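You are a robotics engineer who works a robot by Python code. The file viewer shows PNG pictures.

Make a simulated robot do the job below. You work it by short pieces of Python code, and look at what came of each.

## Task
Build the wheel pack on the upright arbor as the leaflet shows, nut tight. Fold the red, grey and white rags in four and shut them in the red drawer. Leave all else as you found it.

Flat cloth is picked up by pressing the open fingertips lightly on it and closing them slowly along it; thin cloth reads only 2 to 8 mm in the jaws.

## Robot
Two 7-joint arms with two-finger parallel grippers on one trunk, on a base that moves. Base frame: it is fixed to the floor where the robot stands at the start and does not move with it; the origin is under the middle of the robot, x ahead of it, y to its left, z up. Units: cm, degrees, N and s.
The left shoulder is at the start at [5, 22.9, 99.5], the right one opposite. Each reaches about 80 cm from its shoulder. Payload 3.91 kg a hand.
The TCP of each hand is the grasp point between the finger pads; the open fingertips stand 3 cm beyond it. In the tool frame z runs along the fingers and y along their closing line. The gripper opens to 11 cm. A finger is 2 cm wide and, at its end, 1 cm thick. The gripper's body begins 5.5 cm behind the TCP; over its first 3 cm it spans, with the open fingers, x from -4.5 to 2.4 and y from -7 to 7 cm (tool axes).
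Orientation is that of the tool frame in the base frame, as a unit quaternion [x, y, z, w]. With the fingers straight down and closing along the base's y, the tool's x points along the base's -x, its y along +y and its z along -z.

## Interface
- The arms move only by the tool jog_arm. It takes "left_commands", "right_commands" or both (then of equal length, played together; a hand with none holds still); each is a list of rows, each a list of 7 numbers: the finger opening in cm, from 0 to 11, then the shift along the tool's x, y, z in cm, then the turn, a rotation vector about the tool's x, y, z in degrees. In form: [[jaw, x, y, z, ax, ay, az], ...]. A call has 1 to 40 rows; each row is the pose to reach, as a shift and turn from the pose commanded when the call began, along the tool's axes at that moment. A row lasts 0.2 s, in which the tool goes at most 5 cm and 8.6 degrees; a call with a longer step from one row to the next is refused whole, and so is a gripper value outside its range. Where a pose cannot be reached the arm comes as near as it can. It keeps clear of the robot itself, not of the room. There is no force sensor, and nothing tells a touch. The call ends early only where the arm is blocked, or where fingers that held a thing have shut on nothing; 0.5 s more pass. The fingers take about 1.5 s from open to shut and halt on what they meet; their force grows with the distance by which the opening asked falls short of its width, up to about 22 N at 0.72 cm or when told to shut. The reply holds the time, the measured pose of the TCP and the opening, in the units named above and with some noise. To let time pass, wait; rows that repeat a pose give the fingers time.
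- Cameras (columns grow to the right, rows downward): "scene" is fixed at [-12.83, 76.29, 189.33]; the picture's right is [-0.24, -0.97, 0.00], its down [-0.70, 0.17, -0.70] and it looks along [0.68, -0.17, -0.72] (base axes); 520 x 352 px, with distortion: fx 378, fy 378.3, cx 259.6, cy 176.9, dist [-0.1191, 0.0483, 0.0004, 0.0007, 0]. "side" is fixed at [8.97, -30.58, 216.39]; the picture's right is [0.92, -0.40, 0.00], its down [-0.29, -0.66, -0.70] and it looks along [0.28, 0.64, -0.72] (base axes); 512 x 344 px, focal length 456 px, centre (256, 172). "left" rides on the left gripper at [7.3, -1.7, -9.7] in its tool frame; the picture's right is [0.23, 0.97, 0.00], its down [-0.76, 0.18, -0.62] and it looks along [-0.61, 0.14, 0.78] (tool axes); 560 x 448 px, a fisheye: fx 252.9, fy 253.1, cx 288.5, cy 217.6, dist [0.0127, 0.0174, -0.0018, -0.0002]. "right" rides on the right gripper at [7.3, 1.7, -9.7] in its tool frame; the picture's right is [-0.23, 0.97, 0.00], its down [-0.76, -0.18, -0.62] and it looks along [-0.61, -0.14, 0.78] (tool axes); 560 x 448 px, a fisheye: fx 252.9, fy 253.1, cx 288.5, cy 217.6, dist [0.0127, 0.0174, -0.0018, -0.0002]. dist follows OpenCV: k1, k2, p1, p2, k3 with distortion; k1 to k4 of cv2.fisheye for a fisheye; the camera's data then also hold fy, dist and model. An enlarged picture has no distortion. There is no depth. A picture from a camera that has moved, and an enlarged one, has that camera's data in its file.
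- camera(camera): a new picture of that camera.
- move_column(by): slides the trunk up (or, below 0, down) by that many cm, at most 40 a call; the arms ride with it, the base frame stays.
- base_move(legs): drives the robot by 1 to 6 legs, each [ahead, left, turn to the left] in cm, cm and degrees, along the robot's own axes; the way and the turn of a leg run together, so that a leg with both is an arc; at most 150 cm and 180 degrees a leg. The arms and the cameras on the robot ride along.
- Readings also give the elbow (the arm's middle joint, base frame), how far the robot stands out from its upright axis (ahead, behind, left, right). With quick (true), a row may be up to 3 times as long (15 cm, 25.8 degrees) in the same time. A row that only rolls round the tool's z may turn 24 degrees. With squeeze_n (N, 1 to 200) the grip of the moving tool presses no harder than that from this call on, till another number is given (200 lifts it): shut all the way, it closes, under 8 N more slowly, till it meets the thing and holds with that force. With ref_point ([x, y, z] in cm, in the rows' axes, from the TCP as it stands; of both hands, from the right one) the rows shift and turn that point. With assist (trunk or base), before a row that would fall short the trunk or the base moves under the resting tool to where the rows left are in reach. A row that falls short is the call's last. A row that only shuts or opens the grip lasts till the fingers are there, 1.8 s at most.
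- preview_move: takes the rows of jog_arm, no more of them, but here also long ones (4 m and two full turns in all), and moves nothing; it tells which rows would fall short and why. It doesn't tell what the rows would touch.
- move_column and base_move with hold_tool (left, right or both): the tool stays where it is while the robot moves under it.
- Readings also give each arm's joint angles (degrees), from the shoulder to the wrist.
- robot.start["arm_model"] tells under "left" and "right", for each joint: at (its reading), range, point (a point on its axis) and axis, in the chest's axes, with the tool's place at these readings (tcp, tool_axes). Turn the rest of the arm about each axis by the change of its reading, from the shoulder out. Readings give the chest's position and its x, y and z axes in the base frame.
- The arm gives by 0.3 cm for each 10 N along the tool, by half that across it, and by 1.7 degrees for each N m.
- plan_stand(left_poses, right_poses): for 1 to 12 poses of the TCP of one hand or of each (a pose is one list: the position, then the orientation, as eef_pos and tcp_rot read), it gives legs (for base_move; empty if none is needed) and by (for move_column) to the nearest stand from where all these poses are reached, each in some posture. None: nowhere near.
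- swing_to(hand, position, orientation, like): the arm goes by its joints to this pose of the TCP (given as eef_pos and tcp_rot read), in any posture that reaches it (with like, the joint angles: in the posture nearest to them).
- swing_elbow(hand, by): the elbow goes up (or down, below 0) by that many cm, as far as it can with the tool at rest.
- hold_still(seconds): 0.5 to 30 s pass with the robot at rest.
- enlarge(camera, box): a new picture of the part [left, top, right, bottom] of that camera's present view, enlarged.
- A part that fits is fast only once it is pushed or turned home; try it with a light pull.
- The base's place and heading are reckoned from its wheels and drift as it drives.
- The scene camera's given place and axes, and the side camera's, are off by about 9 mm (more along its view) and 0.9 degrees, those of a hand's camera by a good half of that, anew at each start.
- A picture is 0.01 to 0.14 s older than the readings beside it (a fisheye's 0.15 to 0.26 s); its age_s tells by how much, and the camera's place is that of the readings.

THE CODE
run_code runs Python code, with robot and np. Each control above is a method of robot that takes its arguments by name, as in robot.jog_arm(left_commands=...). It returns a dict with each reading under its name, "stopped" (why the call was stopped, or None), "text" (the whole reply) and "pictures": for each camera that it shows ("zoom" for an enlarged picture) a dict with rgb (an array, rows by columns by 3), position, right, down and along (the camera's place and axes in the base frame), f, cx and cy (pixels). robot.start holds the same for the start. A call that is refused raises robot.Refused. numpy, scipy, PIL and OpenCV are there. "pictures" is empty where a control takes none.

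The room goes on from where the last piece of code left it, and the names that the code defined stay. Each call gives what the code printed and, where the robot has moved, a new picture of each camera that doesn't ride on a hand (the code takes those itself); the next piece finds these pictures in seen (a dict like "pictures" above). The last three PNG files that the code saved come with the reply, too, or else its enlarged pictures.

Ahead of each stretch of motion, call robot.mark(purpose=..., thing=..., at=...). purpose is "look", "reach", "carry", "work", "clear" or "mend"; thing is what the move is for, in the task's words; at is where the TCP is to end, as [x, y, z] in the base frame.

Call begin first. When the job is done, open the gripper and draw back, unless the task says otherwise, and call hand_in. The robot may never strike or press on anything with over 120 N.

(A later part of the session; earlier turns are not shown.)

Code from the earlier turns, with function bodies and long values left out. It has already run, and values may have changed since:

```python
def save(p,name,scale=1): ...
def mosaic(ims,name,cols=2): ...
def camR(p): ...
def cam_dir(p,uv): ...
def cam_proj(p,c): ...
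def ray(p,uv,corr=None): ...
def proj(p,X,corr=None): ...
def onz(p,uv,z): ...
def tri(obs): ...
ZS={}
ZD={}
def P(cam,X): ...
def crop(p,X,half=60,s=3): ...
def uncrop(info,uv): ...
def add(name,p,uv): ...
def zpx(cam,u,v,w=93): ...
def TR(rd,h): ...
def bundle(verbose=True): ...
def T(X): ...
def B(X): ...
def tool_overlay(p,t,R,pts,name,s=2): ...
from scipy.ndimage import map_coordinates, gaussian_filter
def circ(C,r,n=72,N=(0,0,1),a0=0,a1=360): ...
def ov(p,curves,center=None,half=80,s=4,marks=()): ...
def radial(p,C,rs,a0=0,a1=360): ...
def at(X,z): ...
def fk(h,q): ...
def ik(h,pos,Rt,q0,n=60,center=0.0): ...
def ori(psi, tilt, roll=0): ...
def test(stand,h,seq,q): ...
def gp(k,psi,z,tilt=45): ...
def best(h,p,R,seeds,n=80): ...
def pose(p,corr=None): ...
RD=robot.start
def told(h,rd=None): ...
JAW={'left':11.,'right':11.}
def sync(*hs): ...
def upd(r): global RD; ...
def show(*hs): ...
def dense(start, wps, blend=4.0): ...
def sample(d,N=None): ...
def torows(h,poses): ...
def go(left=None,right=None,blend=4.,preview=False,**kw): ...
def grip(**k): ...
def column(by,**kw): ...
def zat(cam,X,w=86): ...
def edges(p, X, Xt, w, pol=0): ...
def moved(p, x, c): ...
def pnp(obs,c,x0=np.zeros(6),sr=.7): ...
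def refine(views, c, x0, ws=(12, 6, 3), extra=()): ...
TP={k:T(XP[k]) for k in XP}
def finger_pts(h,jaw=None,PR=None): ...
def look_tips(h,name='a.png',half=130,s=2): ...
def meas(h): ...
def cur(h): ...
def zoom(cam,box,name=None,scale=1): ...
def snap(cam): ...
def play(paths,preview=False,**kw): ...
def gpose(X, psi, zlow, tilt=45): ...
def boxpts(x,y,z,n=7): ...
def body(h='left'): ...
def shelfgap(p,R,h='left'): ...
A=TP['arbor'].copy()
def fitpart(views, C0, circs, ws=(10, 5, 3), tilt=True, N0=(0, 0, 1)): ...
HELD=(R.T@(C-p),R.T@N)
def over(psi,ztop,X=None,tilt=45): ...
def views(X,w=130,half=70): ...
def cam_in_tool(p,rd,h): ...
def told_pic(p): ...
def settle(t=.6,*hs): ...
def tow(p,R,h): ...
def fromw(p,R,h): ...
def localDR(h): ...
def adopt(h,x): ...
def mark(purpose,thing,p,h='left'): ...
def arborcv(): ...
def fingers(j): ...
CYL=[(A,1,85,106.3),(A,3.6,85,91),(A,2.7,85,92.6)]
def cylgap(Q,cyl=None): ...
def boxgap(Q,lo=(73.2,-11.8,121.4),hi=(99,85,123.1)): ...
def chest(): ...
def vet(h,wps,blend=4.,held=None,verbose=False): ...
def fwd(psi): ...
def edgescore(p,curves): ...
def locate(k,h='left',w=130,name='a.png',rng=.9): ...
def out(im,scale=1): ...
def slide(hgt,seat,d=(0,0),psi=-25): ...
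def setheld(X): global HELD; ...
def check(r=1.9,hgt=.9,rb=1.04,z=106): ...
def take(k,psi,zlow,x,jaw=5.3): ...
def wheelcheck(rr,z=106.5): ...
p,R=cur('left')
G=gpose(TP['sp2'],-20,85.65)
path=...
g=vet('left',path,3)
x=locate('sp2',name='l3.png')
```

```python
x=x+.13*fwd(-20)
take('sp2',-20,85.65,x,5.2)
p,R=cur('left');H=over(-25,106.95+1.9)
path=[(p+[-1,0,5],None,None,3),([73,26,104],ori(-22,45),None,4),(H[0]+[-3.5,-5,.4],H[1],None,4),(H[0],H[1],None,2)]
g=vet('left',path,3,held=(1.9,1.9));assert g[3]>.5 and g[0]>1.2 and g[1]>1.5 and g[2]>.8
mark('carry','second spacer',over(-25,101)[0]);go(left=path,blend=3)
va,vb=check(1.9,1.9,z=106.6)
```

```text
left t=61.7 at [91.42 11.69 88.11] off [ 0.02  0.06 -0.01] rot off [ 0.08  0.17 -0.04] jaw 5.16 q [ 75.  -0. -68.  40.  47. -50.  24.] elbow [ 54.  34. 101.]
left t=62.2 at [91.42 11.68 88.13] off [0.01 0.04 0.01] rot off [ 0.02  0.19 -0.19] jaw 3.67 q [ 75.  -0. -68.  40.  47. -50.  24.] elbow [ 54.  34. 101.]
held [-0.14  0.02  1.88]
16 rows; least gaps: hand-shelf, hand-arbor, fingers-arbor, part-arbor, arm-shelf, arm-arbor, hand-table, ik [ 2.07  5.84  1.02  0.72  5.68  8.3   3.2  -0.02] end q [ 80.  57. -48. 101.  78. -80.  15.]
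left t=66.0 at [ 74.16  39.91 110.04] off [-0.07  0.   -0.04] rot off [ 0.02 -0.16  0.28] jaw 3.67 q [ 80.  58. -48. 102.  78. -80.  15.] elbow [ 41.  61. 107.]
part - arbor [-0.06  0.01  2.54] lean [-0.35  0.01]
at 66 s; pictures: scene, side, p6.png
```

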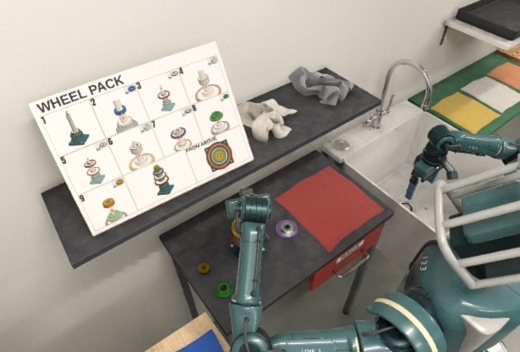

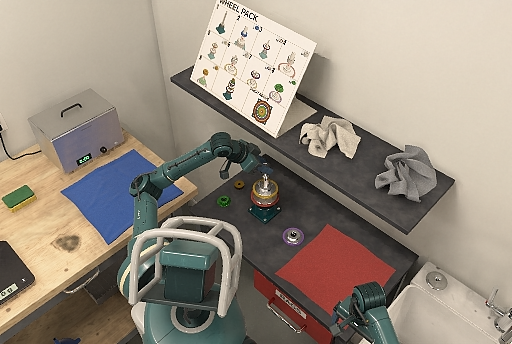

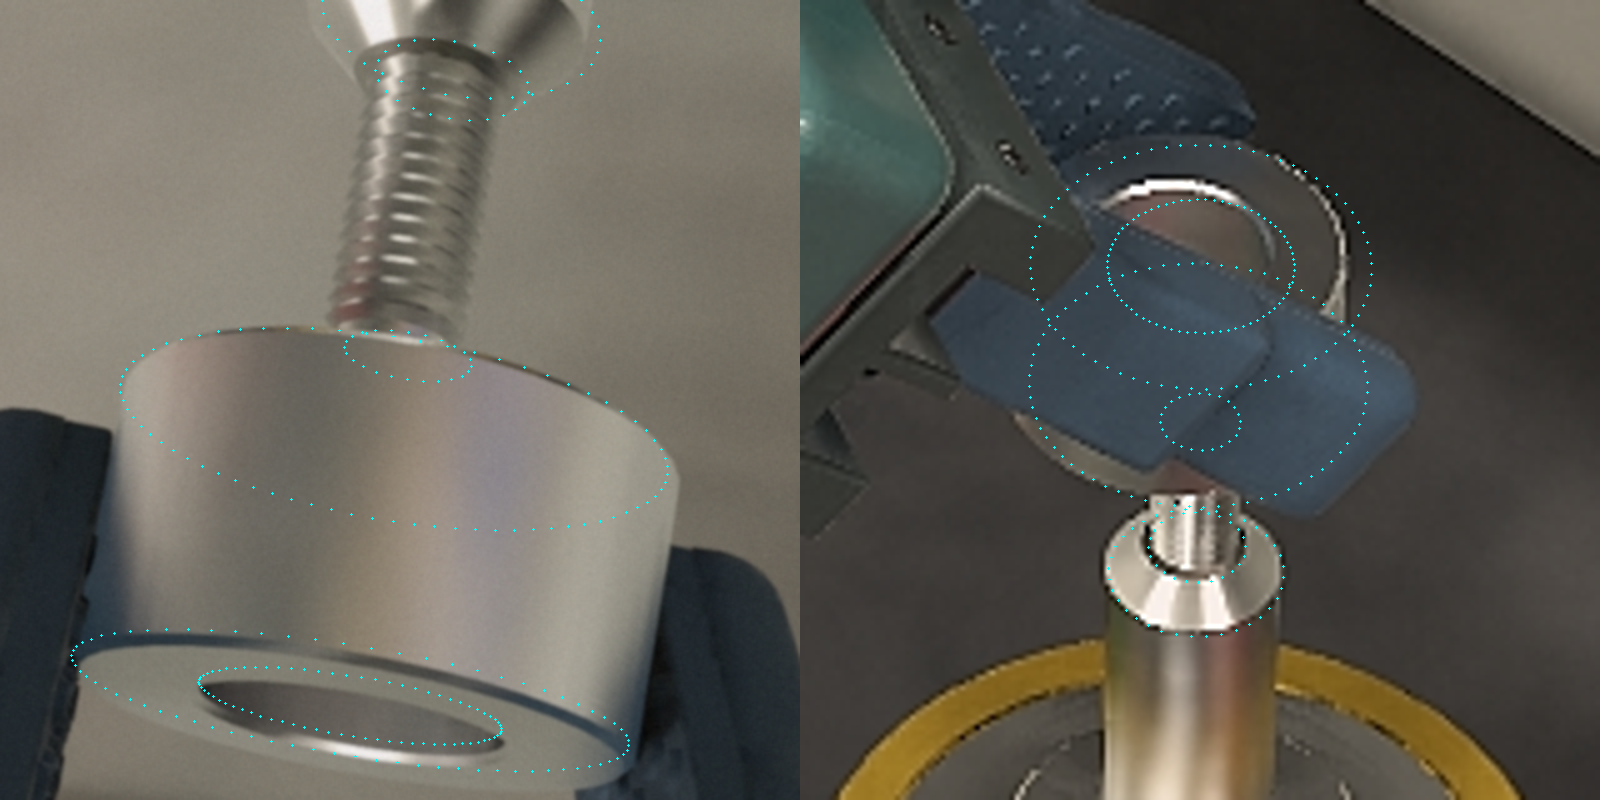

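```python
slide(1.95,99.0,(.12,-.19))
out([zat('left',at(A,100),150),zat('side',at(A,100))])
```

```text
left t=68.2 at [ 74.37  39.75 102.19] off [0.01 0.03 0.13] rot off [ 0.11 -0.48  0.37] jaw 3.67 q [ 68.  62. -50. 107.  73. -69.  17.] elbow [ 39.  62. 104.]
top at 100.97427113710536 expected 100.95
at 68 s; pictures: scene, side, p7.png
```

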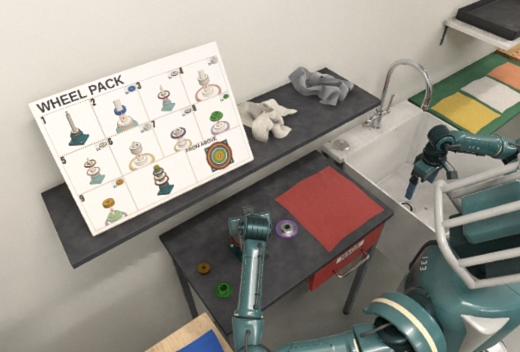

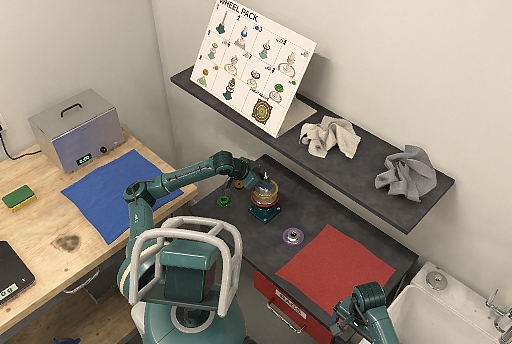

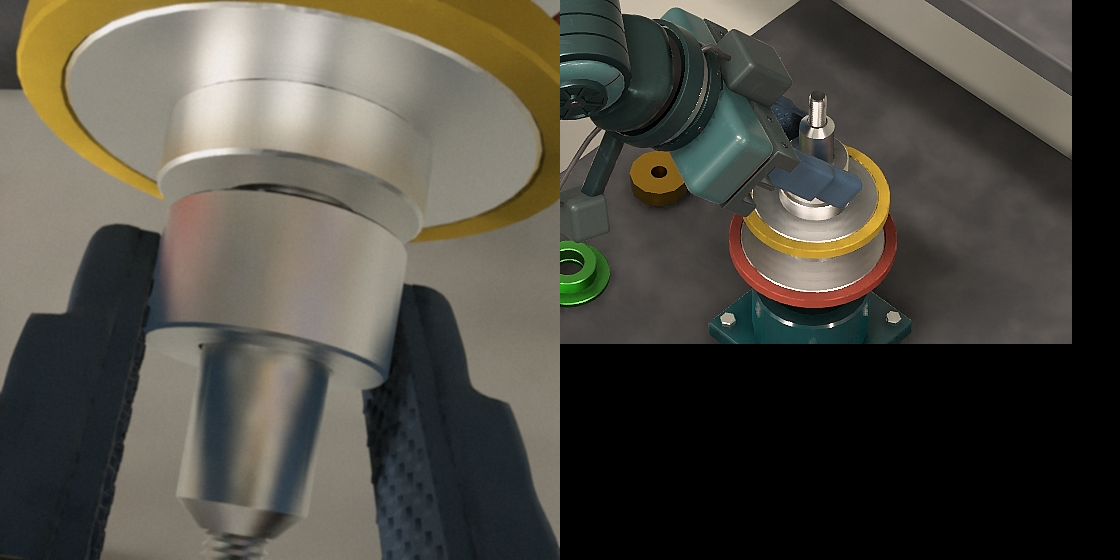

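```python
p,R=cur('left');go(left=[(p-[0,0,.35],None,None,.3)])
v=zat('left',at(A,100),150)
p,R=meas('left');Ch=p+R@HELD[0];print(Ch)
out([ov(v,[circ(Ch,1.9),circ(Ch-[0,0,1.9],1.9),circ(at(A,98.7),2.1),circ(at(A,103.8),1)],s=1),zat('side',at(A,100))])
```

```text
left t=68.8 at [ 74.36  39.77 102.16] off [0.01 0.06 0.45] rot off [-0.39 -0.41  0.04] jaw 3.67 q [ 68.  62. -50. 106.  73. -69.  16.] elbow [ 39.  63. 104.]
[ 75.67  39.18 100.95]
at 69 s; pictures: scene, side, p8.png
```

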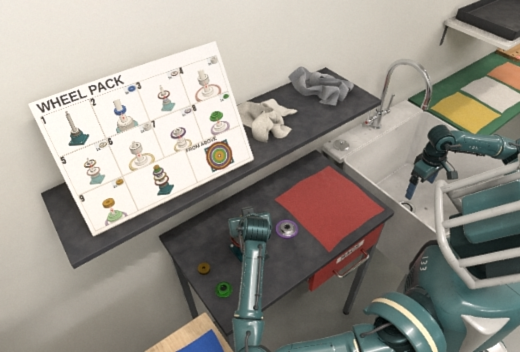

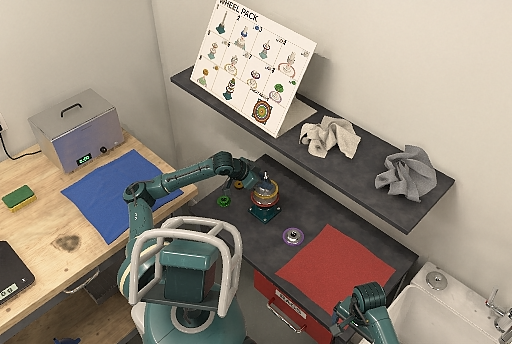

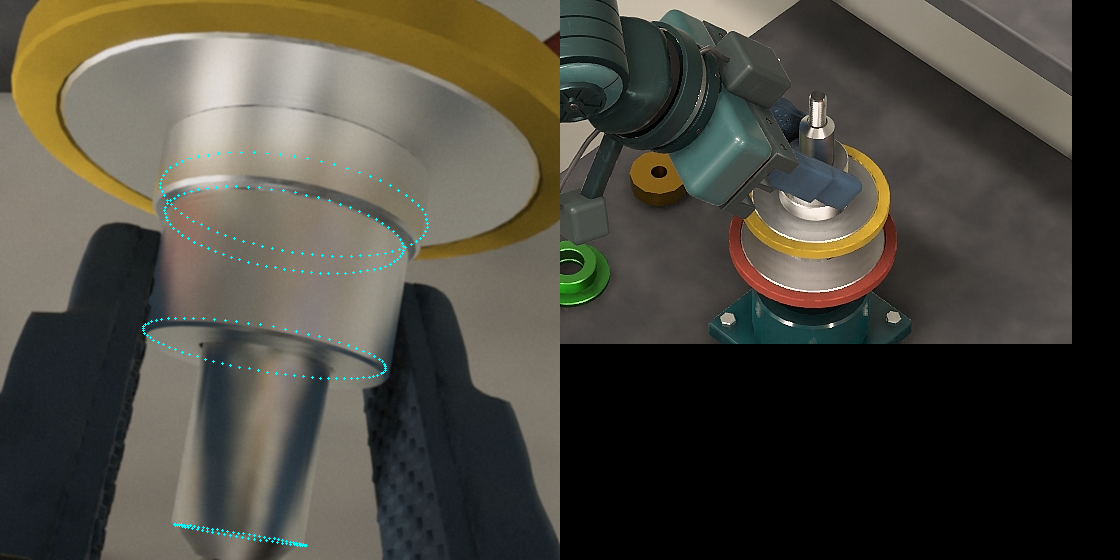

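```python
CYL.append((A,1.9,99,101))
p,R=cur('left');G=gpose(TP['purple'],-15,86.25)
mark('clear','second spacer',p-5.5*fwd(-25)+[0,0,1])
play({'left':[(p+[0,0,.45],R,0),(p+[0,0,.45],R,5.4)]})
p,R=cur('left')
path=[(p-6*fwd(-25)+[0,0,.5],None,6.5,2.5),([68.5,28,99],ori(-18,45),7,4),(G[0]+[-1,0,5],G[1],7,3),(G[0]+[0,0,1.3],None,7,2)]
g=vet('left',path,3);assert g[1]>1.5 and g[5]>3 and g[7]>-.1 and g[2]>.3
mark('reach','purple wheel',G[0]);go(left=path,blend=3)
x=locate('purple',name='l4.png')
```

```text
12 rows; least gaps: hand-shelf, hand-arbor, fingers-arbor, part-arbor, arm-shelf, arm-arbor, hand-table, ik [ 8.76  3.87  0.16 99.    8.82 11.36  4.37 -0.02] end q [ 61.  40. -65. 114.  36. -75.  53.]
Traceback (most recent call last):
  File "code51", line 8, in <module>
    g=vet('left',path,3);assert g[1]>1.5 and g[5]>3 and g[7]>-.1 and g[2]>.3
                                ^^^^^^^^^^^^^^^^^^^^^^^^^^^^^^^^^^^^^^^^^^^^
AssertionError
at 69 s; pictures: scene, side
```

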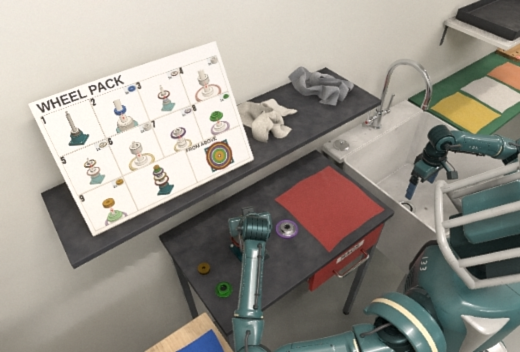

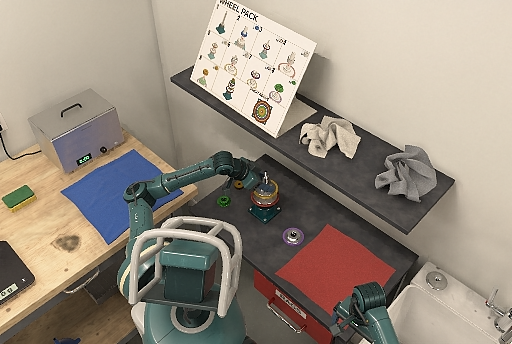

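```python
path=[(p-7*fwd(-25)+[0,0,1.2],None,6.5,2.5),([66,29,100.5],ori(-18,45),7,4),(G[0]+[-1,0,5],G[1],7,3),(G[0]+[0,0,1.3],None,7,2)]
g=vet('left',path,3);assert g[1]>1.5 and g[5]>3 and g[7]>-.1 and g[2]>.3
mark('reach','purple wheel',G[0]);go(left=path,blend=3)
x=locate('purple',name='l4.png')
```

```text
14 rows; least gaps: hand-shelf, hand-arbor, fingers-arbor, part-arbor, arm-shelf, arm-arbor, hand-table, ik [ 8.64  3.81  0.74 99.    8.7  11.35  4.37 -0.02] end q [ 61.  40. -65. 114.  37. -75.  53.]
left t=72.6 at [72.47 24.49 90.35] off [-0.03  0.06 -0.03] rot off [ 0.3   0.11 -0.22] jaw 6.96 q [ 63.  41. -67. 114.  37. -74.  54.] elbow [46. 55. 98.]
seen at [73.78 24.14 86.31] hand offset [ 0.08 -0.07  0.78]
at 73 s; pictures: scene, side, l4.png
```

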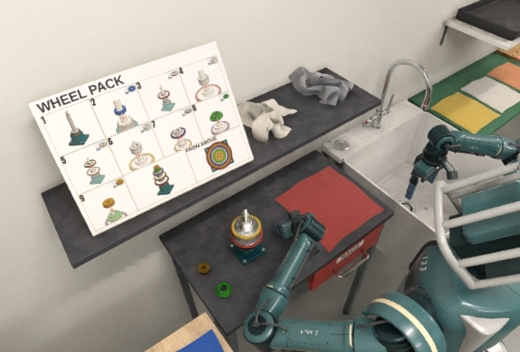

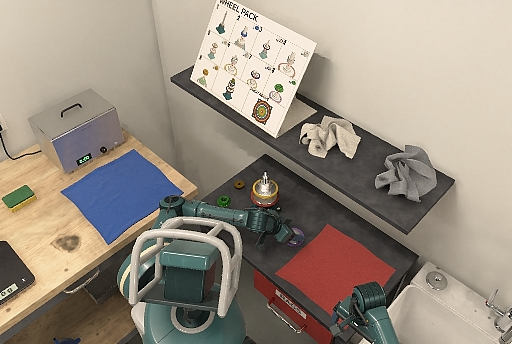

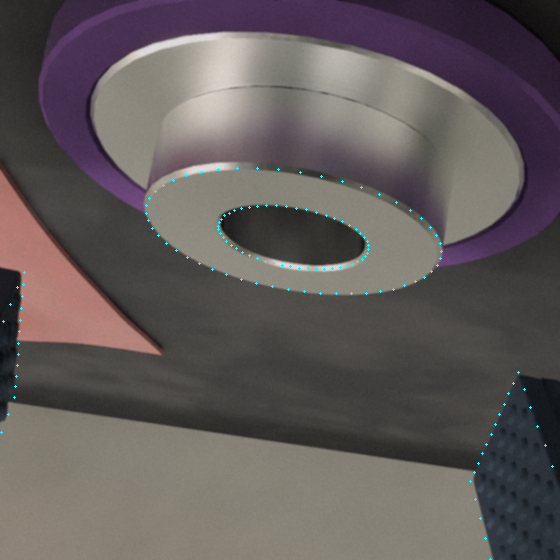

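```python
x=np.array([.08,-.07,.42])
take('purple',-15,86.25,x,5.6)
v=zat('left',TP['purple']-x,190)
C,N,cv=fitpart([v],TP['purple']-x,[(0,2.07,0,360),(0,1.05,0,360),(-1.15,3.74,60,270),(-1.0,3.02,60,270)],ws=(6,4,3),tilt=False)
print(C-(TP['purple']-x));out(ov(v,cv,s=2))
```

```text
left t=73.6 at [72.36 24.51 88.69] off [-0.05  0.    0.03] rot off [0.46 0.12 0.34] jaw 5.57 q [ 61.  41. -67. 113.  35. -73.  55.] elbow [45. 55. 97.]
left t=74.7 at [72.37 24.53 88.69] off [-0.05  0.02  0.03] rot off [ 0.2   0.26 -0.16] jaw 4.03 q [ 61.  41. -67. 113.  35. -73.  54.] elbow [45. 55. 97.]
held [0.39 0.02 2.47]
[ 0.08  0.02 -0.08]
at 75 s; pictures: scene, side, p9.png
```

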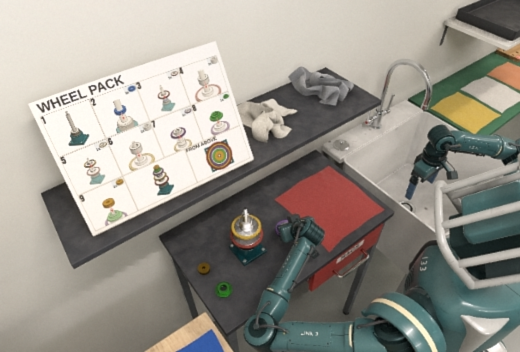

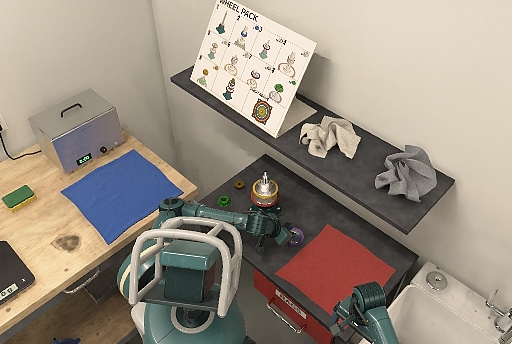

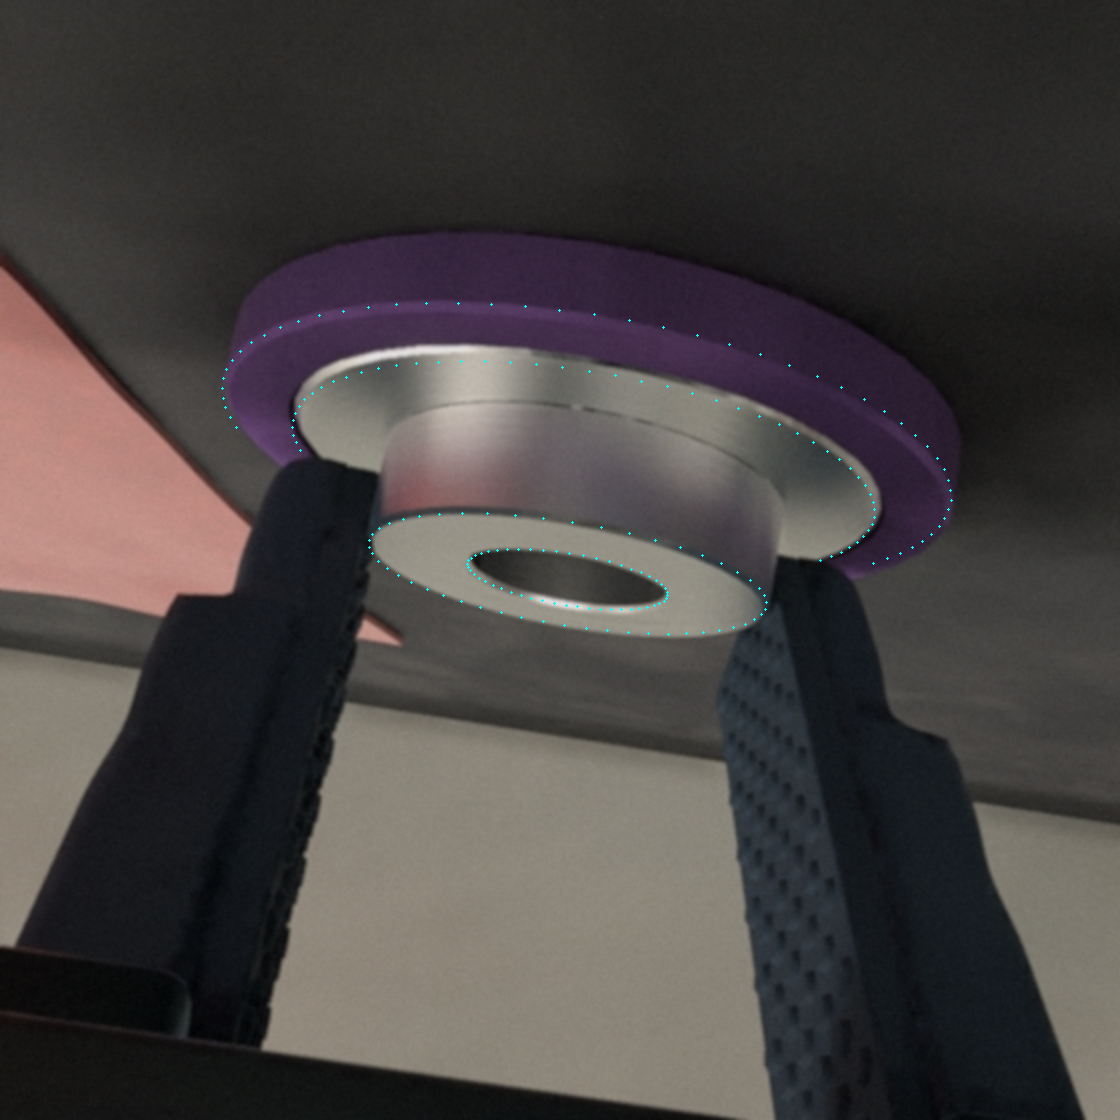

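```python
p,R=cur('left');H=over(-25,108.55)
path=[(p+[-.5,0,6],None,None,3),([70.5,27,106],ori(-20,45),None,4),(H[0]+[-3,-7,.9],H[1],None,4),(H[0]+[0,0,.5],H[1],None,2.5),(H[0],H[1],None,.3)]
g=vet('left',path,3,held=(3.75,1.8));assert g[3]>.5 and g[0]>1.2 and g[1]>1.5
mark('carry','purple wheel',over(-25,102.7)[0]);go(left=path,blend=3)
wheelcheck(3.75)
```

```text
14 rows; least gaps: hand-shelf, hand-arbor, fingers-arbor, part-arbor, arm-shelf, arm-arbor, hand-table, ik [ 1.45  4.37  1.64  1.15  6.72 11.32  3.72 -0.01] end q [ 79.  57. -46. 101.  78. -82.  15.]
left t=77.9 at [ 74.16  39.98 110.54] off [-0.03  0.05 -0.03] rot off [ 0.19 -0.12 -0.04] jaw 4.03 q [ 78.  56. -45. 101.  77. -82.  14.] elbow [ 41.  61. 106.]
model - arbor [-0.02  0.05  2.24] lean [-0.34  0.05]
at 78 s; pictures: scene, side, p10.png
```

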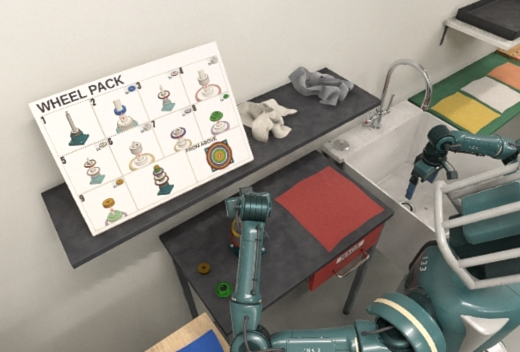

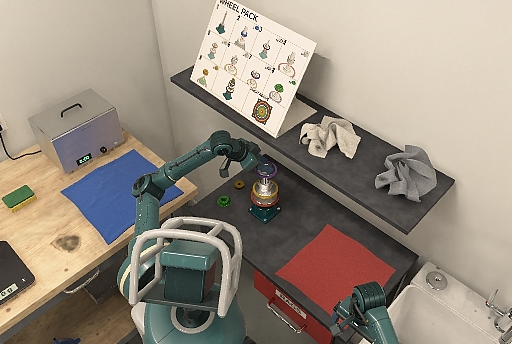

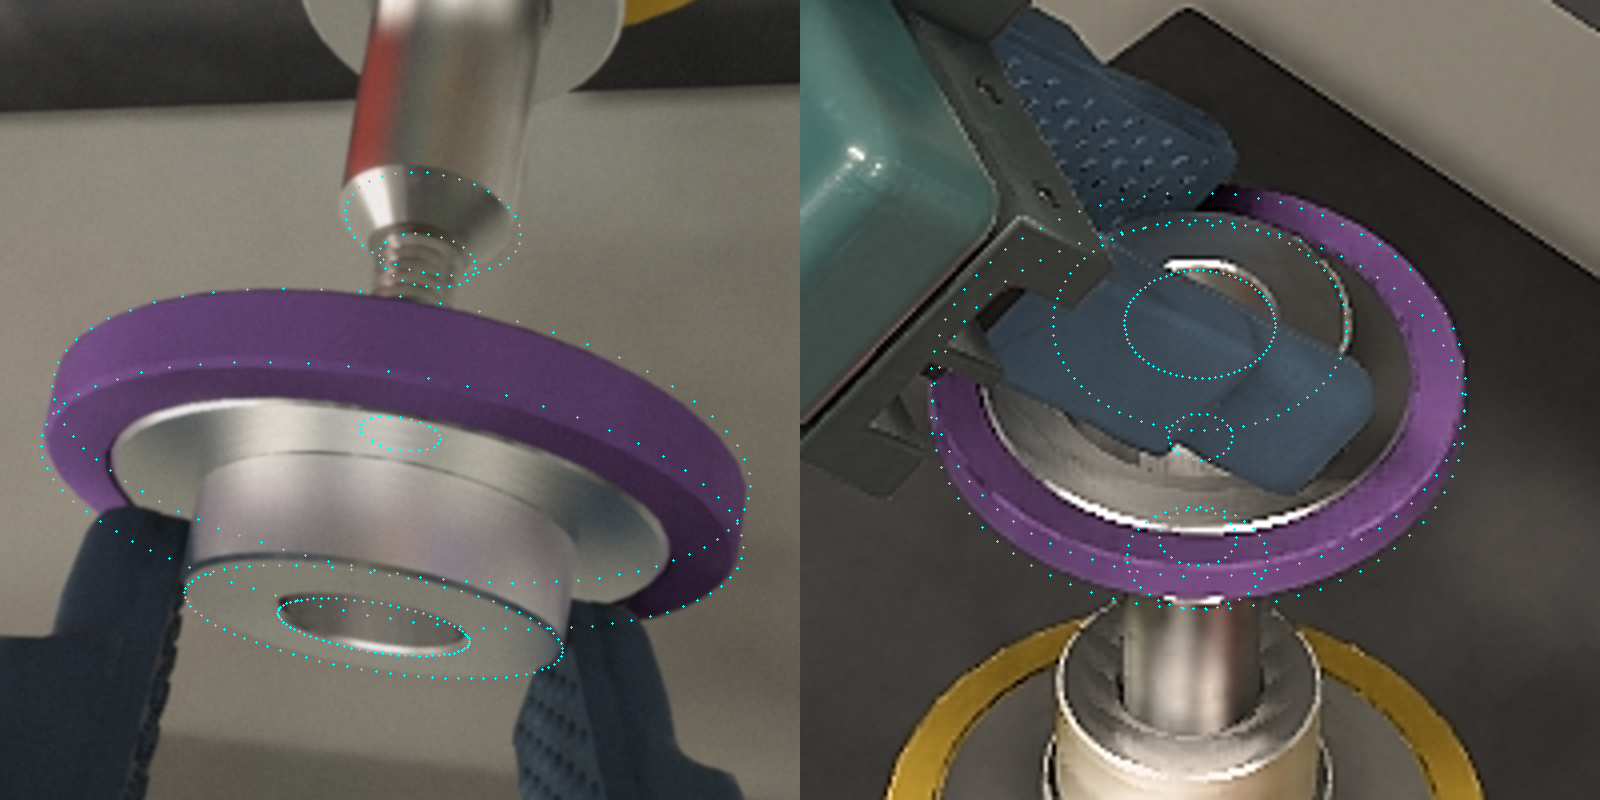

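```python
ok=slide(1.8,100.95,(-.02,-.03))
p,R=meas('left');assert ok and (p+R@HELD[0])[2]<102.95
CYL.append((A,3.75,101,101.8));CYL.append((A,2.15,101.8,102.8))
p,R=cur('left');G=gpose(TP['green'],-15,85.8)
path=[(p-6*fwd(-25)+[0,0,1.2],None,6.5,2.5),([66,51,100],ori(-18,45),6.5,4),(G[0]+[0,0,5],G[1],6.5,3),(G[0]+[0,0,1.3],None,6.5,1.2)]
JAW['left']=5.8;g=vet('left',path,3);JAW['left']=0
mark('clear','purple wheel',path[0][0]);grip(left=5.8)
out([zat('left',at(A,102),170),zat('side',at(A,101))])
```

```text
left t=79.9 at [ 74.1   39.89 105.02] off [-0.07 -0.    0.37] rot off [ 0.02 -0.49 -0.04] jaw 4.03 q [ 72.  60. -48. 105.  75. -74.  16.] elbow [ 39.  62. 104.]
top at 103.0130017855732 expected 102.75
Traceback (most recent call last):
  File "code55", line 3, in <module>
    p,R=meas('left');assert ok and (p+R@HELD[0])[2]<102.95
                            ^^^^^^^^^^^^^^^^^^^^^^^^^^^^^^
AssertionError
at 80 s; pictures: scene, side
```

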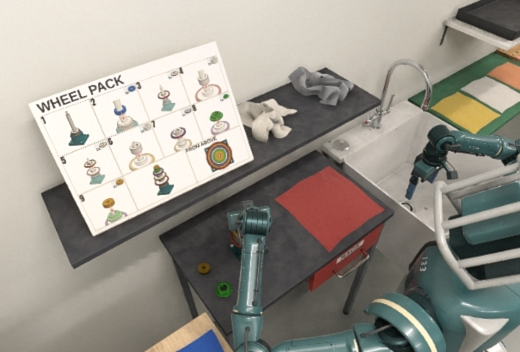

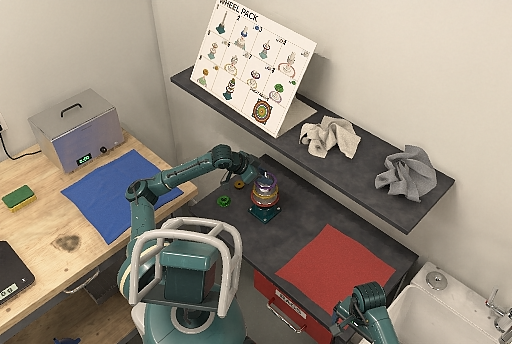

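```python
p,R=meas('left');Ch=p+R@HELD[0]
cv=[circ(Ch,2.07),circ(Ch-[0,0,1.8],3.75),circ(at(A,103.8),1),circ(A,.45),circ(at(A,100.95),1.9),circ(at(A,99.0),1.9),circ(at(A,97.85),4.4)]
out([ov(zat('left',at(A,101.5),190),cv,(280,280),250,2),ov(zat('side',at(A,101)),cv,at(A,101),125,4)])
```

```text
at 80 s; pictures: p11.png
```

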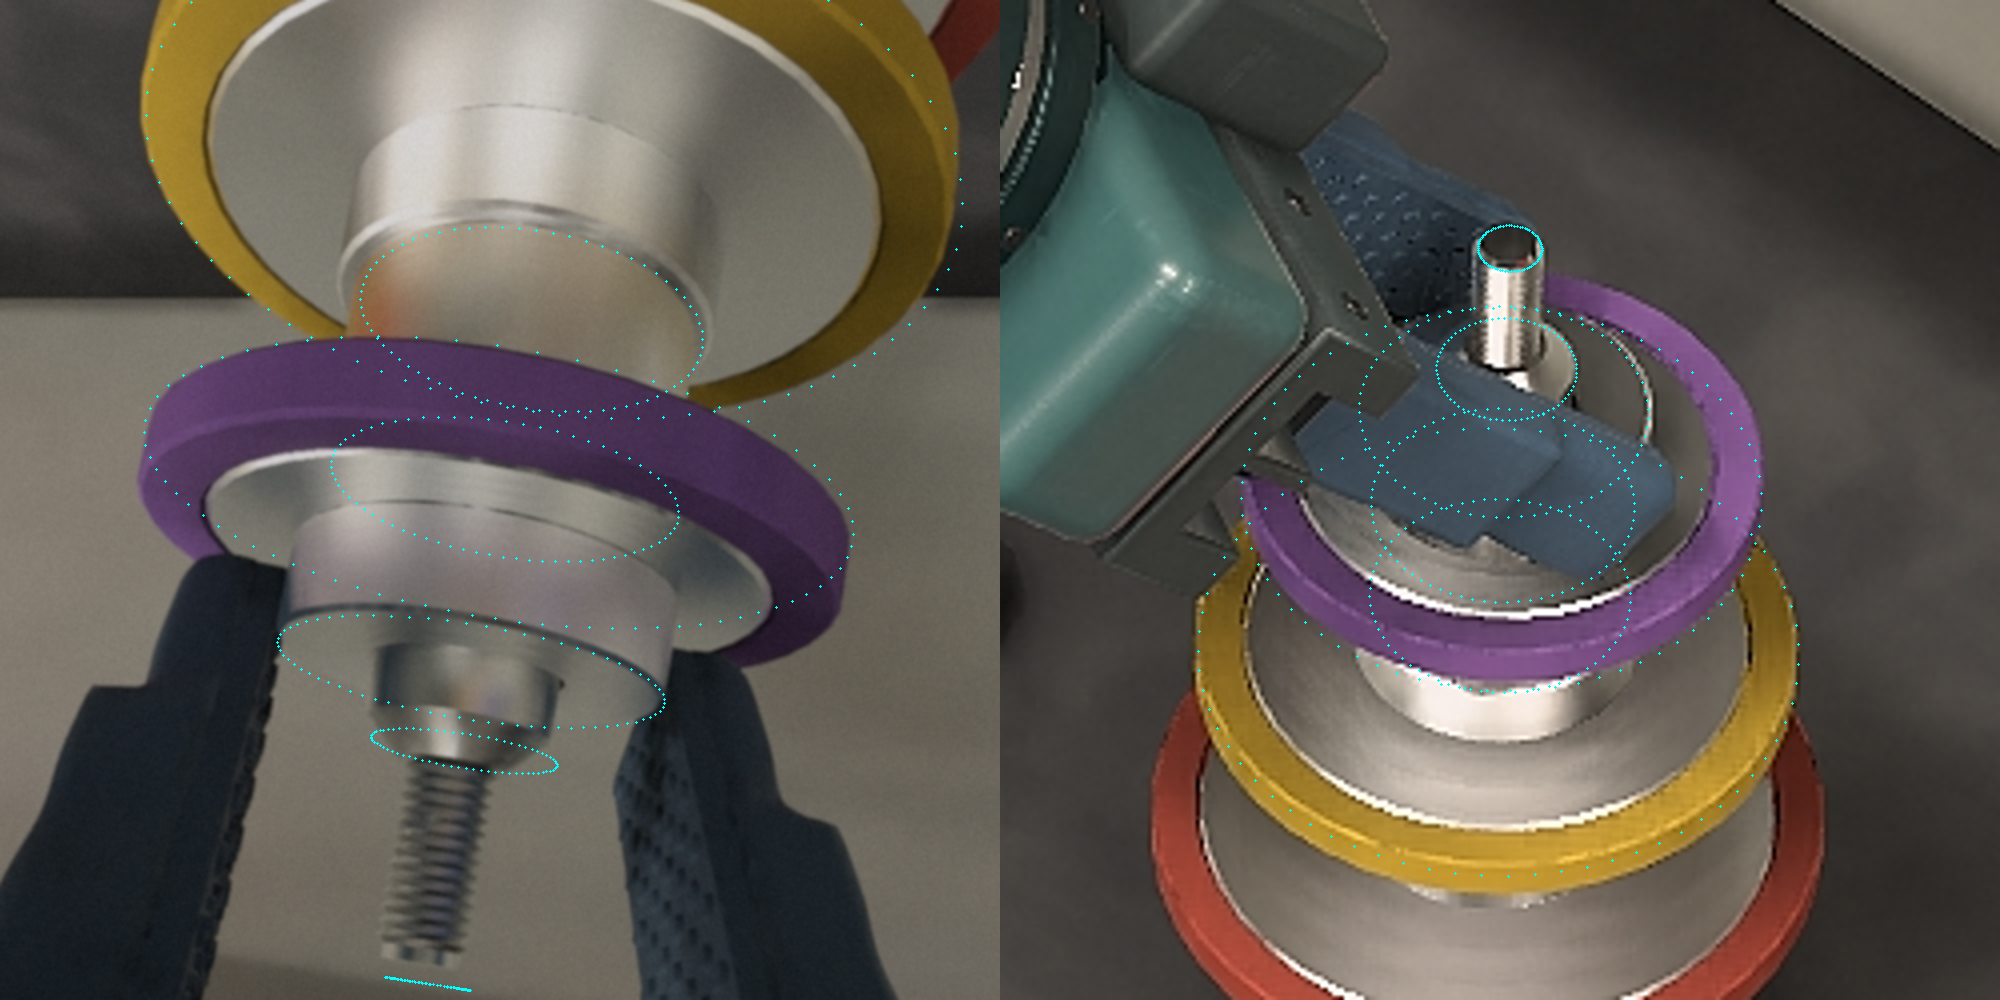

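```python
CYL.append((A,3.75,101.2,102));CYL.append((A,2.15,102,103))
p,R=cur('left');G=gpose(TP['green'],-15,85.85)
mark('clear','purple wheel',p-6*fwd(-25)+[0,0,1.5])
play({'left':[(p+[0,0,.4],R,0),(p+[0,0,.4],R,5.8)]});p,R=cur('left')
path=[(p-7*fwd(-25)+[0,0,1.2],None,6.5,2.5),([65.5,51,100],ori(-18,45),6.5,4),(G[0]+[0,0,5],G[1],6.5,3),(G[0]+[0,0,1.3],None,6.5,1.2)]
g=vet('left',path,3);assert g[1]>1.5 and g[2]>.15
mark('reach','green flange',G[0]);go(left=path,blend=3)
x=locate('green',name='l5.png')
out([zat('side',at(A,101)),zat('scene',at(A,101))])
```

```text
13 rows; least gaps: hand-shelf, hand-arbor, fingers-arbor, part-arbor, arm-shelf, arm-arbor, hand-table, ik [ 6.54  5.87  0.4  99.    7.96 14.91  3.97 -0.02] end q [ 47.  92. -57. 113.  77. -36.  14.]
left t=83.7 at [66.72 53.74 90.04] off [-0.1  -0.03  0.06] rot off [ 0.07  0.03 -0.05] jaw 6.34 q [ 45.  92. -56. 113.  77. -35.  14.] elbow [ 24.  67. 109.]
seen at [68.41 53.68 86.34] hand offset [-0.22 -0.27  0.3 ]
at 84 s; pictures: scene, side, l5.png, p12.png
```

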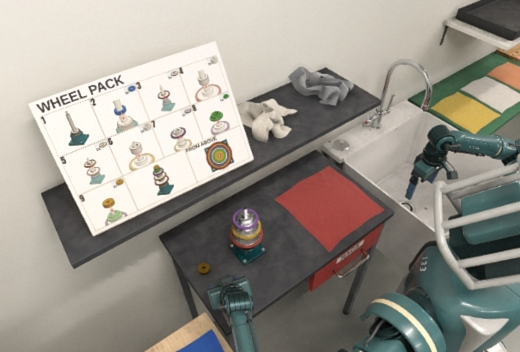

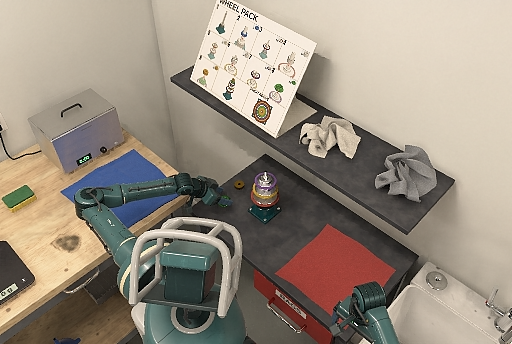

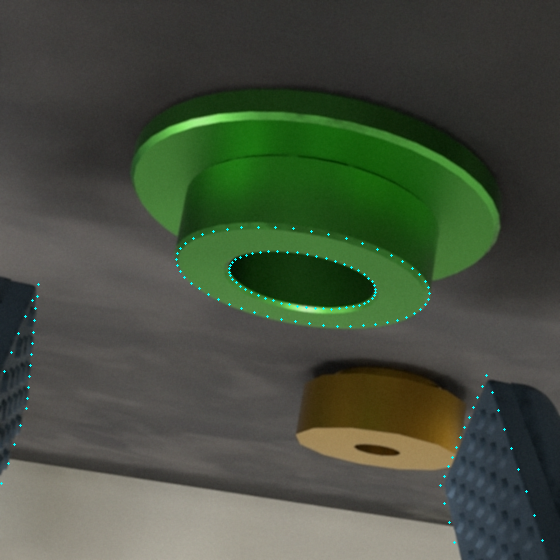

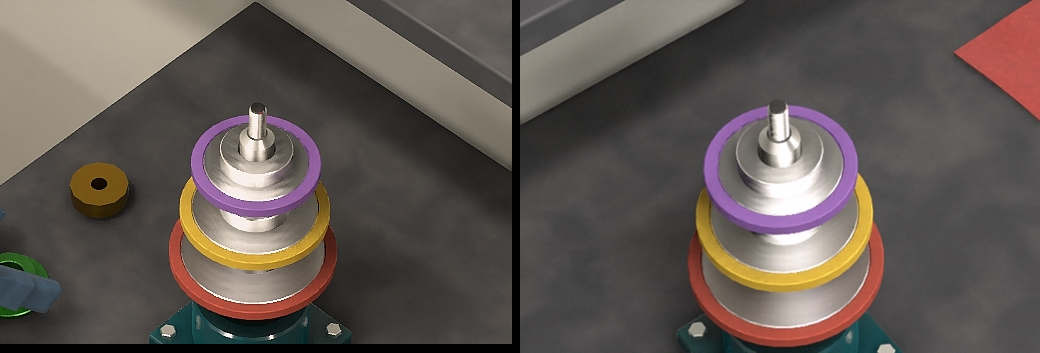

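```python
x=np.array([-.15,-.27,.28])
take('green',-15,85.85,x,5.0)
v=zat('left',TP['green']-x,150)
C,N,cv=fitpart([v],TP['green']-x,[(0,1.8,0,360),(0,1.05,0,360),(-1.0,2.58,60,270)],ws=(6,4,3),tilt=False)
print(C-(TP['green']-x));im0=ov(v,cv,s=1)
p,R=cur('left');H=over(-25,108.1)
path=[(p+[0,0,6],None,None,3),([68.5,50,105],ori(-20,45),None,4),(H[0]+[-4,5,.9],H[1],None,4),(H[0]+[0,0,.5],H[1],None,2.5),(H[0],H[1],None,.3)]
g=vet('left',path,3,held=(2.6,1.35));assert g[3]>.5 and g[0]>1.2 and g[1]>1.5 and g[7]>-.1
mark('carry','green flange',over(-25,104.35)[0]);go(left=path,blend=3)
va=zat('left',at(A,106),150);vb=zat('side',at(A,106.5))
p,R=meas('left');Ch=p+R@HELD[0];N=R@HELD[1];print(Ch-A,N*57.3)
cv=[circ(Ch,1.8,N=N),circ(Ch,1.05,N=N),circ(Ch-1.0*N,2.6,N=N),circ(Ch-1.35*N,2.6,N=N)]+arborcv()
out([ov(va,cv,(280,280),200,2),ov(vb,cv,at(A,106.5),80,5)])
```

```text
left t=84.6 at [66.84 54.06 88.44] off [-0.12  0.01  0.04] rot off [ 0.17 -0.01 -0.01] jaw 5.02 q [ 44.  91. -57. 112.  75. -33.  14.] elbow [ 25.  67. 108.]
left t=85.3 at [66.9  54.1  88.43] off [-0.07  0.06  0.03] rot off [ 0.17 -0.01 -0.01] jaw 3.43 q [ 44.  91. -57. 112.  76. -33.  14.] elbow [ 25.  67. 108.]
held [0.4  0.02 2.52]
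[-0.1   0.09  0.08]
13 rows; least gaps: hand-shelf, hand-arbor, fingers-arbor, part-arbor, arm-shelf, arm-arbor, hand-table, ik [ 1.79  8.6   1.3   1.06  6.72 17.72  3.52 -0.  ] end q [ 77.  56. -43. 101.  76. -83.  14.]
left t=88.2 at [ 74.14  39.93 110.18] off [-0.02 -0.01  0.01] rot off [ 0.01 -0.04  0.13] jaw 3.43 q [ 78.  56. -45. 101.  77. -82.  15.] elbow [ 41.  61. 106.]
[-0.02 -0.    1.84] [-0.    0.15 57.3 ]
at 88 s; pictures: scene, side, p13.png
```

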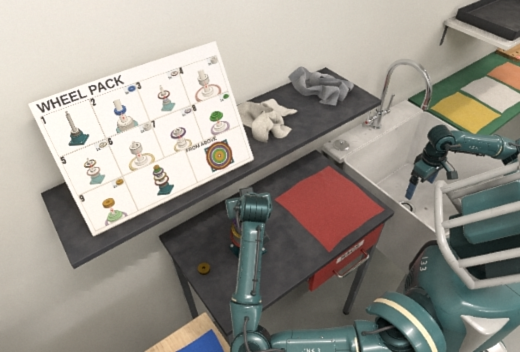

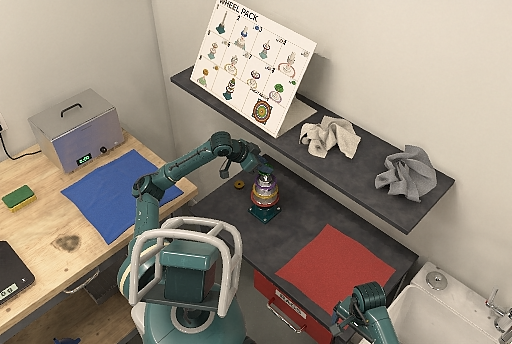

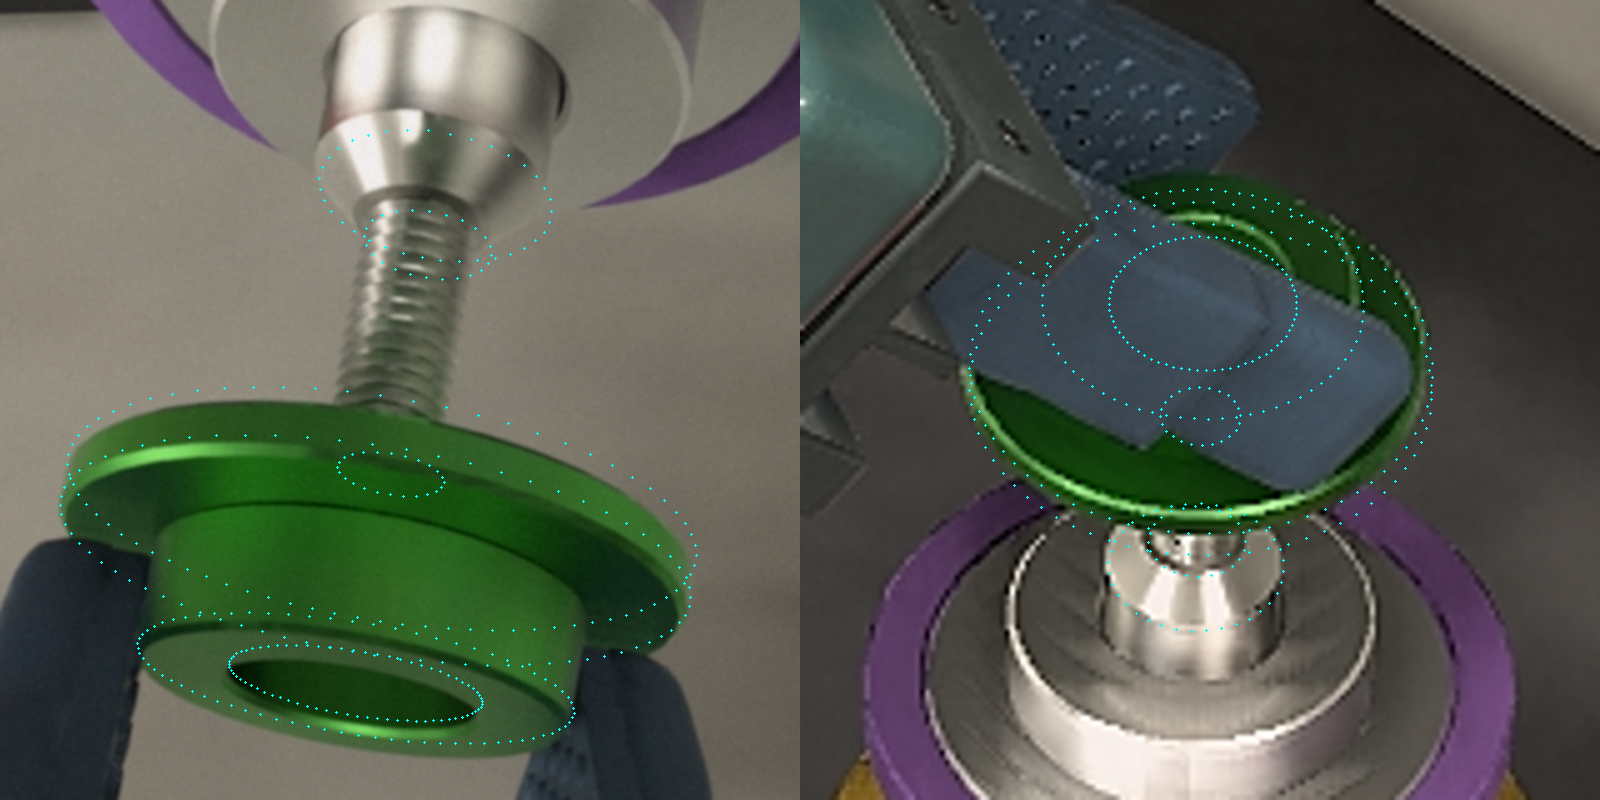

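```python
X=A+[.04,-.03,0]
go(left=[(*over(-25,105.7,X),None,1.0),(*over(-25,104.15,X),None,.4)],blend=.3)
p,R=meas('left');print((p+R@HELD[0]))
```

```text
left t=89.9 at [ 74.17  39.87 106.32] off [-0.04 -0.03  0.1 ] rot off [ 0.01 -0.04  0.13] jaw 3.43 q [ 72.  59. -45. 104.  75. -77.  15.] elbow [ 40.  62. 104.]
[ 75.54  39.26 104.25]
at 90 s; pictures: scene, side
```

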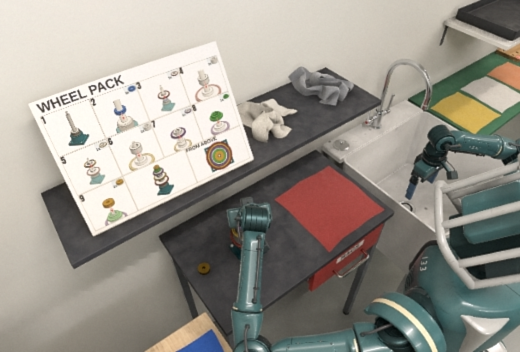

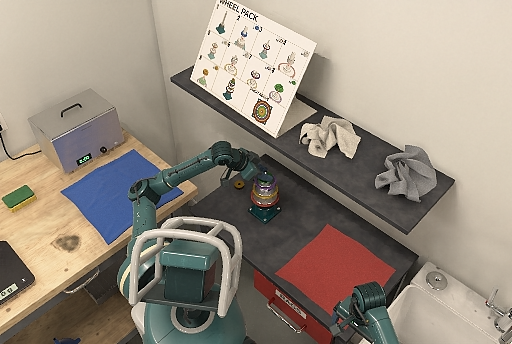

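```python
def poly(C,r,a0,n=12,m=6):
    a=np.radians(a0+np.arange(n+1)*360/n);V=np.array(C)+r*np.c_[np.cos(a),np.sin(a),0*a]
    return np.concatenate([np.linspace(V[i],V[i+1],m,endpoint=False) for i in range(n)])
def gm1(p):
    if 'gm1' not in p:
        g=gaussian_filter(p['rgb'].astype(float),(.8,.8,0));p['gm1']=np.sqrt((np.gradient(g,axis=0)**2+np.gradient(g,axis=1)**2).sum(2))
    return p['gm1']
def sc(p,X): uv=proj(p,X);return map_coordinates(gm1(p),[uv[:,1],uv[:,0]],order=1).mean()
res=max((sc(ZS['nut'],poly(TP['nut'],r,a))+sc(ZD['nut'],poly(TP['nut'],r,a)),r,a) for r in np.arange(1.8,2.0,.01) for a in range(30));print(res)
out([ov(p_,[poly(TP['nut'],res[1],res[2])],TP['nut'],50,6) for p_ in(ZS['nut'],ZD['nut'])])
o,Rc=chest()
for tilt,z in[(50,106.7),(60,106.5),(70,106.5),(80,106.5)]:
    print('tilt',tilt)
    for psis in([-25,0,20,35,45,55,65],[-25,-45,-60,-75,-90,-100]):
        q=np.array(RD['left_joint angles']);s=''
        for psi in psis:
            p,R=gpose(A,psi,z,tilt);pt,Rt=fromw(p,R,'left');q,e,P=ik('left',Rc.T@(pt-o),Rc.T@Rt,q,60)
            W=o+P[[3,5]]@Rc.T
            s+=' |%d: gap %.1f q5-7 %d %d %d e%.1f elz %d'%(psi,min(boxgap(p+body()@R.T),boxgap(np.linspace(W[0],W[1],9))-4.5),*q[4:],e,W[0][2])
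        print(s)
```

```text
(np.float64(48.067955215906906), np.float64(1.9000000000000001), 17)
tilt 50
 |-25: gap 3.5 q5-7 75 -74 15 e0.0 elz 104 |0: gap 4.3 q5-7 54 -88 46 e0.0 elz 105 |20: gap 3.7 q5-7 42 -104 63 e0.0 elz 106 |35: gap 2.9 q5-7 39 -114 76 e0.0 elz 108 |45: gap 2.4 q5-7 47 -114 90 e0.0 elz 113 |55: gap 1.9 q5-7 56 -114 101 e0.0 elz 117 |65: gap 0.0 q5-7 65 -114 109 e0.0 elz 119
 |-25: gap 3.5 q5-7 75 -74 15 e0.0 elz 104 |-45: gap 2.4 q5-7 93 -75 -12 e0.0 elz 104 |-60: gap 1.1 q5-7 103 -83 -32 e0.0 elz 104 |-75: gap -1.5 q5-7 108 -94 -49 e0.0 elz 105 |-90: gap -4.5 q5-7 109 -107 -65 e0.0 elz 107 |-100: gap -4.5 q5-7 113 -114 -79 e0.1 elz 110
tilt 60
 |-25: gap 5.6 q5-7 72 -60 17 e0.0 elz 103 |0: gap 6.2 q5-7 44 -81 50 e0.0 elz 103 |20: gap 5.8 q5-7 30 -102 64 e0.0 elz 103 |35: gap 5.1 q5-7 26 -114 76 e0.1 elz 106 |45: gap 4.4 q5-7 39 -114 94 e0.2 elz 113 |55: gap 3.8 q5-7 51 -114 106 e0.0 elz 118 |65: gap 1.7 q5-7 62 -114 114 e0.0 elz 120
 |-25: gap 5.6 q5-7 72 -60 17 e0.0 elz 103 |-45: gap 4.4 q5-7 98 -61 -16 e0.0 elz 103 |-60: gap 3.0 q5-7 110 -72 -37 e0.0 elz 103 |-75: gap 0.0 q5-7 116 -87 -52 e0.0 elz 103 |-90: gap -1.2 q5-7 117 -104 -67 e0.0 elz 105 |-100: gap -1.2 q5-7 120 -114 -80 e0.2 elz 109
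tilt 70
 |-25: gap 7.3 q5-7 67 -44 21 e0.0 elz 103 |0: gap 8.0 q5-7 32 -74 53 e0.0 elz 101 |20: gap 7.5 q5-7 15 -99 63 e0.0 elz 100 |35: gap 6.9 q5-7 5 -114 68 e0.3 elz 101 |45: gap 6.4 q5-7 7 -114 77 e3.9 elz 104 |55: gap 5.7 q5-7 46 -114 111 e0.6 elz 118 |65: gap 4.2 q5-7 60 -114 119 e0.0 elz 122
 |-25: gap 7.3 q5-7 67 -44 21 e0.0 elz 103 |-45: gap 6.4 q5-7 106 -46 -23 e0.0 elz 103 |-60: gap 5.4 q5-7 120 -63 -44 e0.0 elz 101 |-75: gap 2.4 q5-7 125 -82 -57 e0.0 elz 102 |-90: gap 1.7 q5-7 125 -101 -69 e0.0 elz 104 |-100: gap 1.7 q5-7 128 -114 -82 e0.3 elz 108
tilt 80
 |-25: gap 9.1 q5-7 55 -29 30 e0.0 elz 103 |0: gap 9.9 q5-7 17 -67 55 e0.0 elz 97 |20: gap 9.3 q5-7 -2 -94 59 e0.0 elz 95 |35: gap 8.6 q5-7 -14 -109 60 e0.0 elz 96 |45: gap 8.2 q5-7 -29 -114 54 e0.1 elz 93 |55: gap 7.8 q5-7 -46 -114 48 e0.0 elz 91 |65: gap 7.3 q5-7 -59 -114 47 e0.0 elz 91
 |-25: gap 9.1 q5-7 55 -29 30 e0.0 elz 103 |-45: gap 8.2 q5-7 120 -32 -37 e0.0 elz 103 |-60: gap 7.5 q5-7 132 -54 -55 e0.0 elz 100 |-75: gap 5.9 q5-7 135 -76 -64 e0.0 elz 100 |-90: gap 5.4 q5-7 135 -99 -72 e0.0 elz 102 |-100: gap 5.4 q5-7 137 -114 -83 e0.5 elz 107
at 90 s; pictures: p14.png
```

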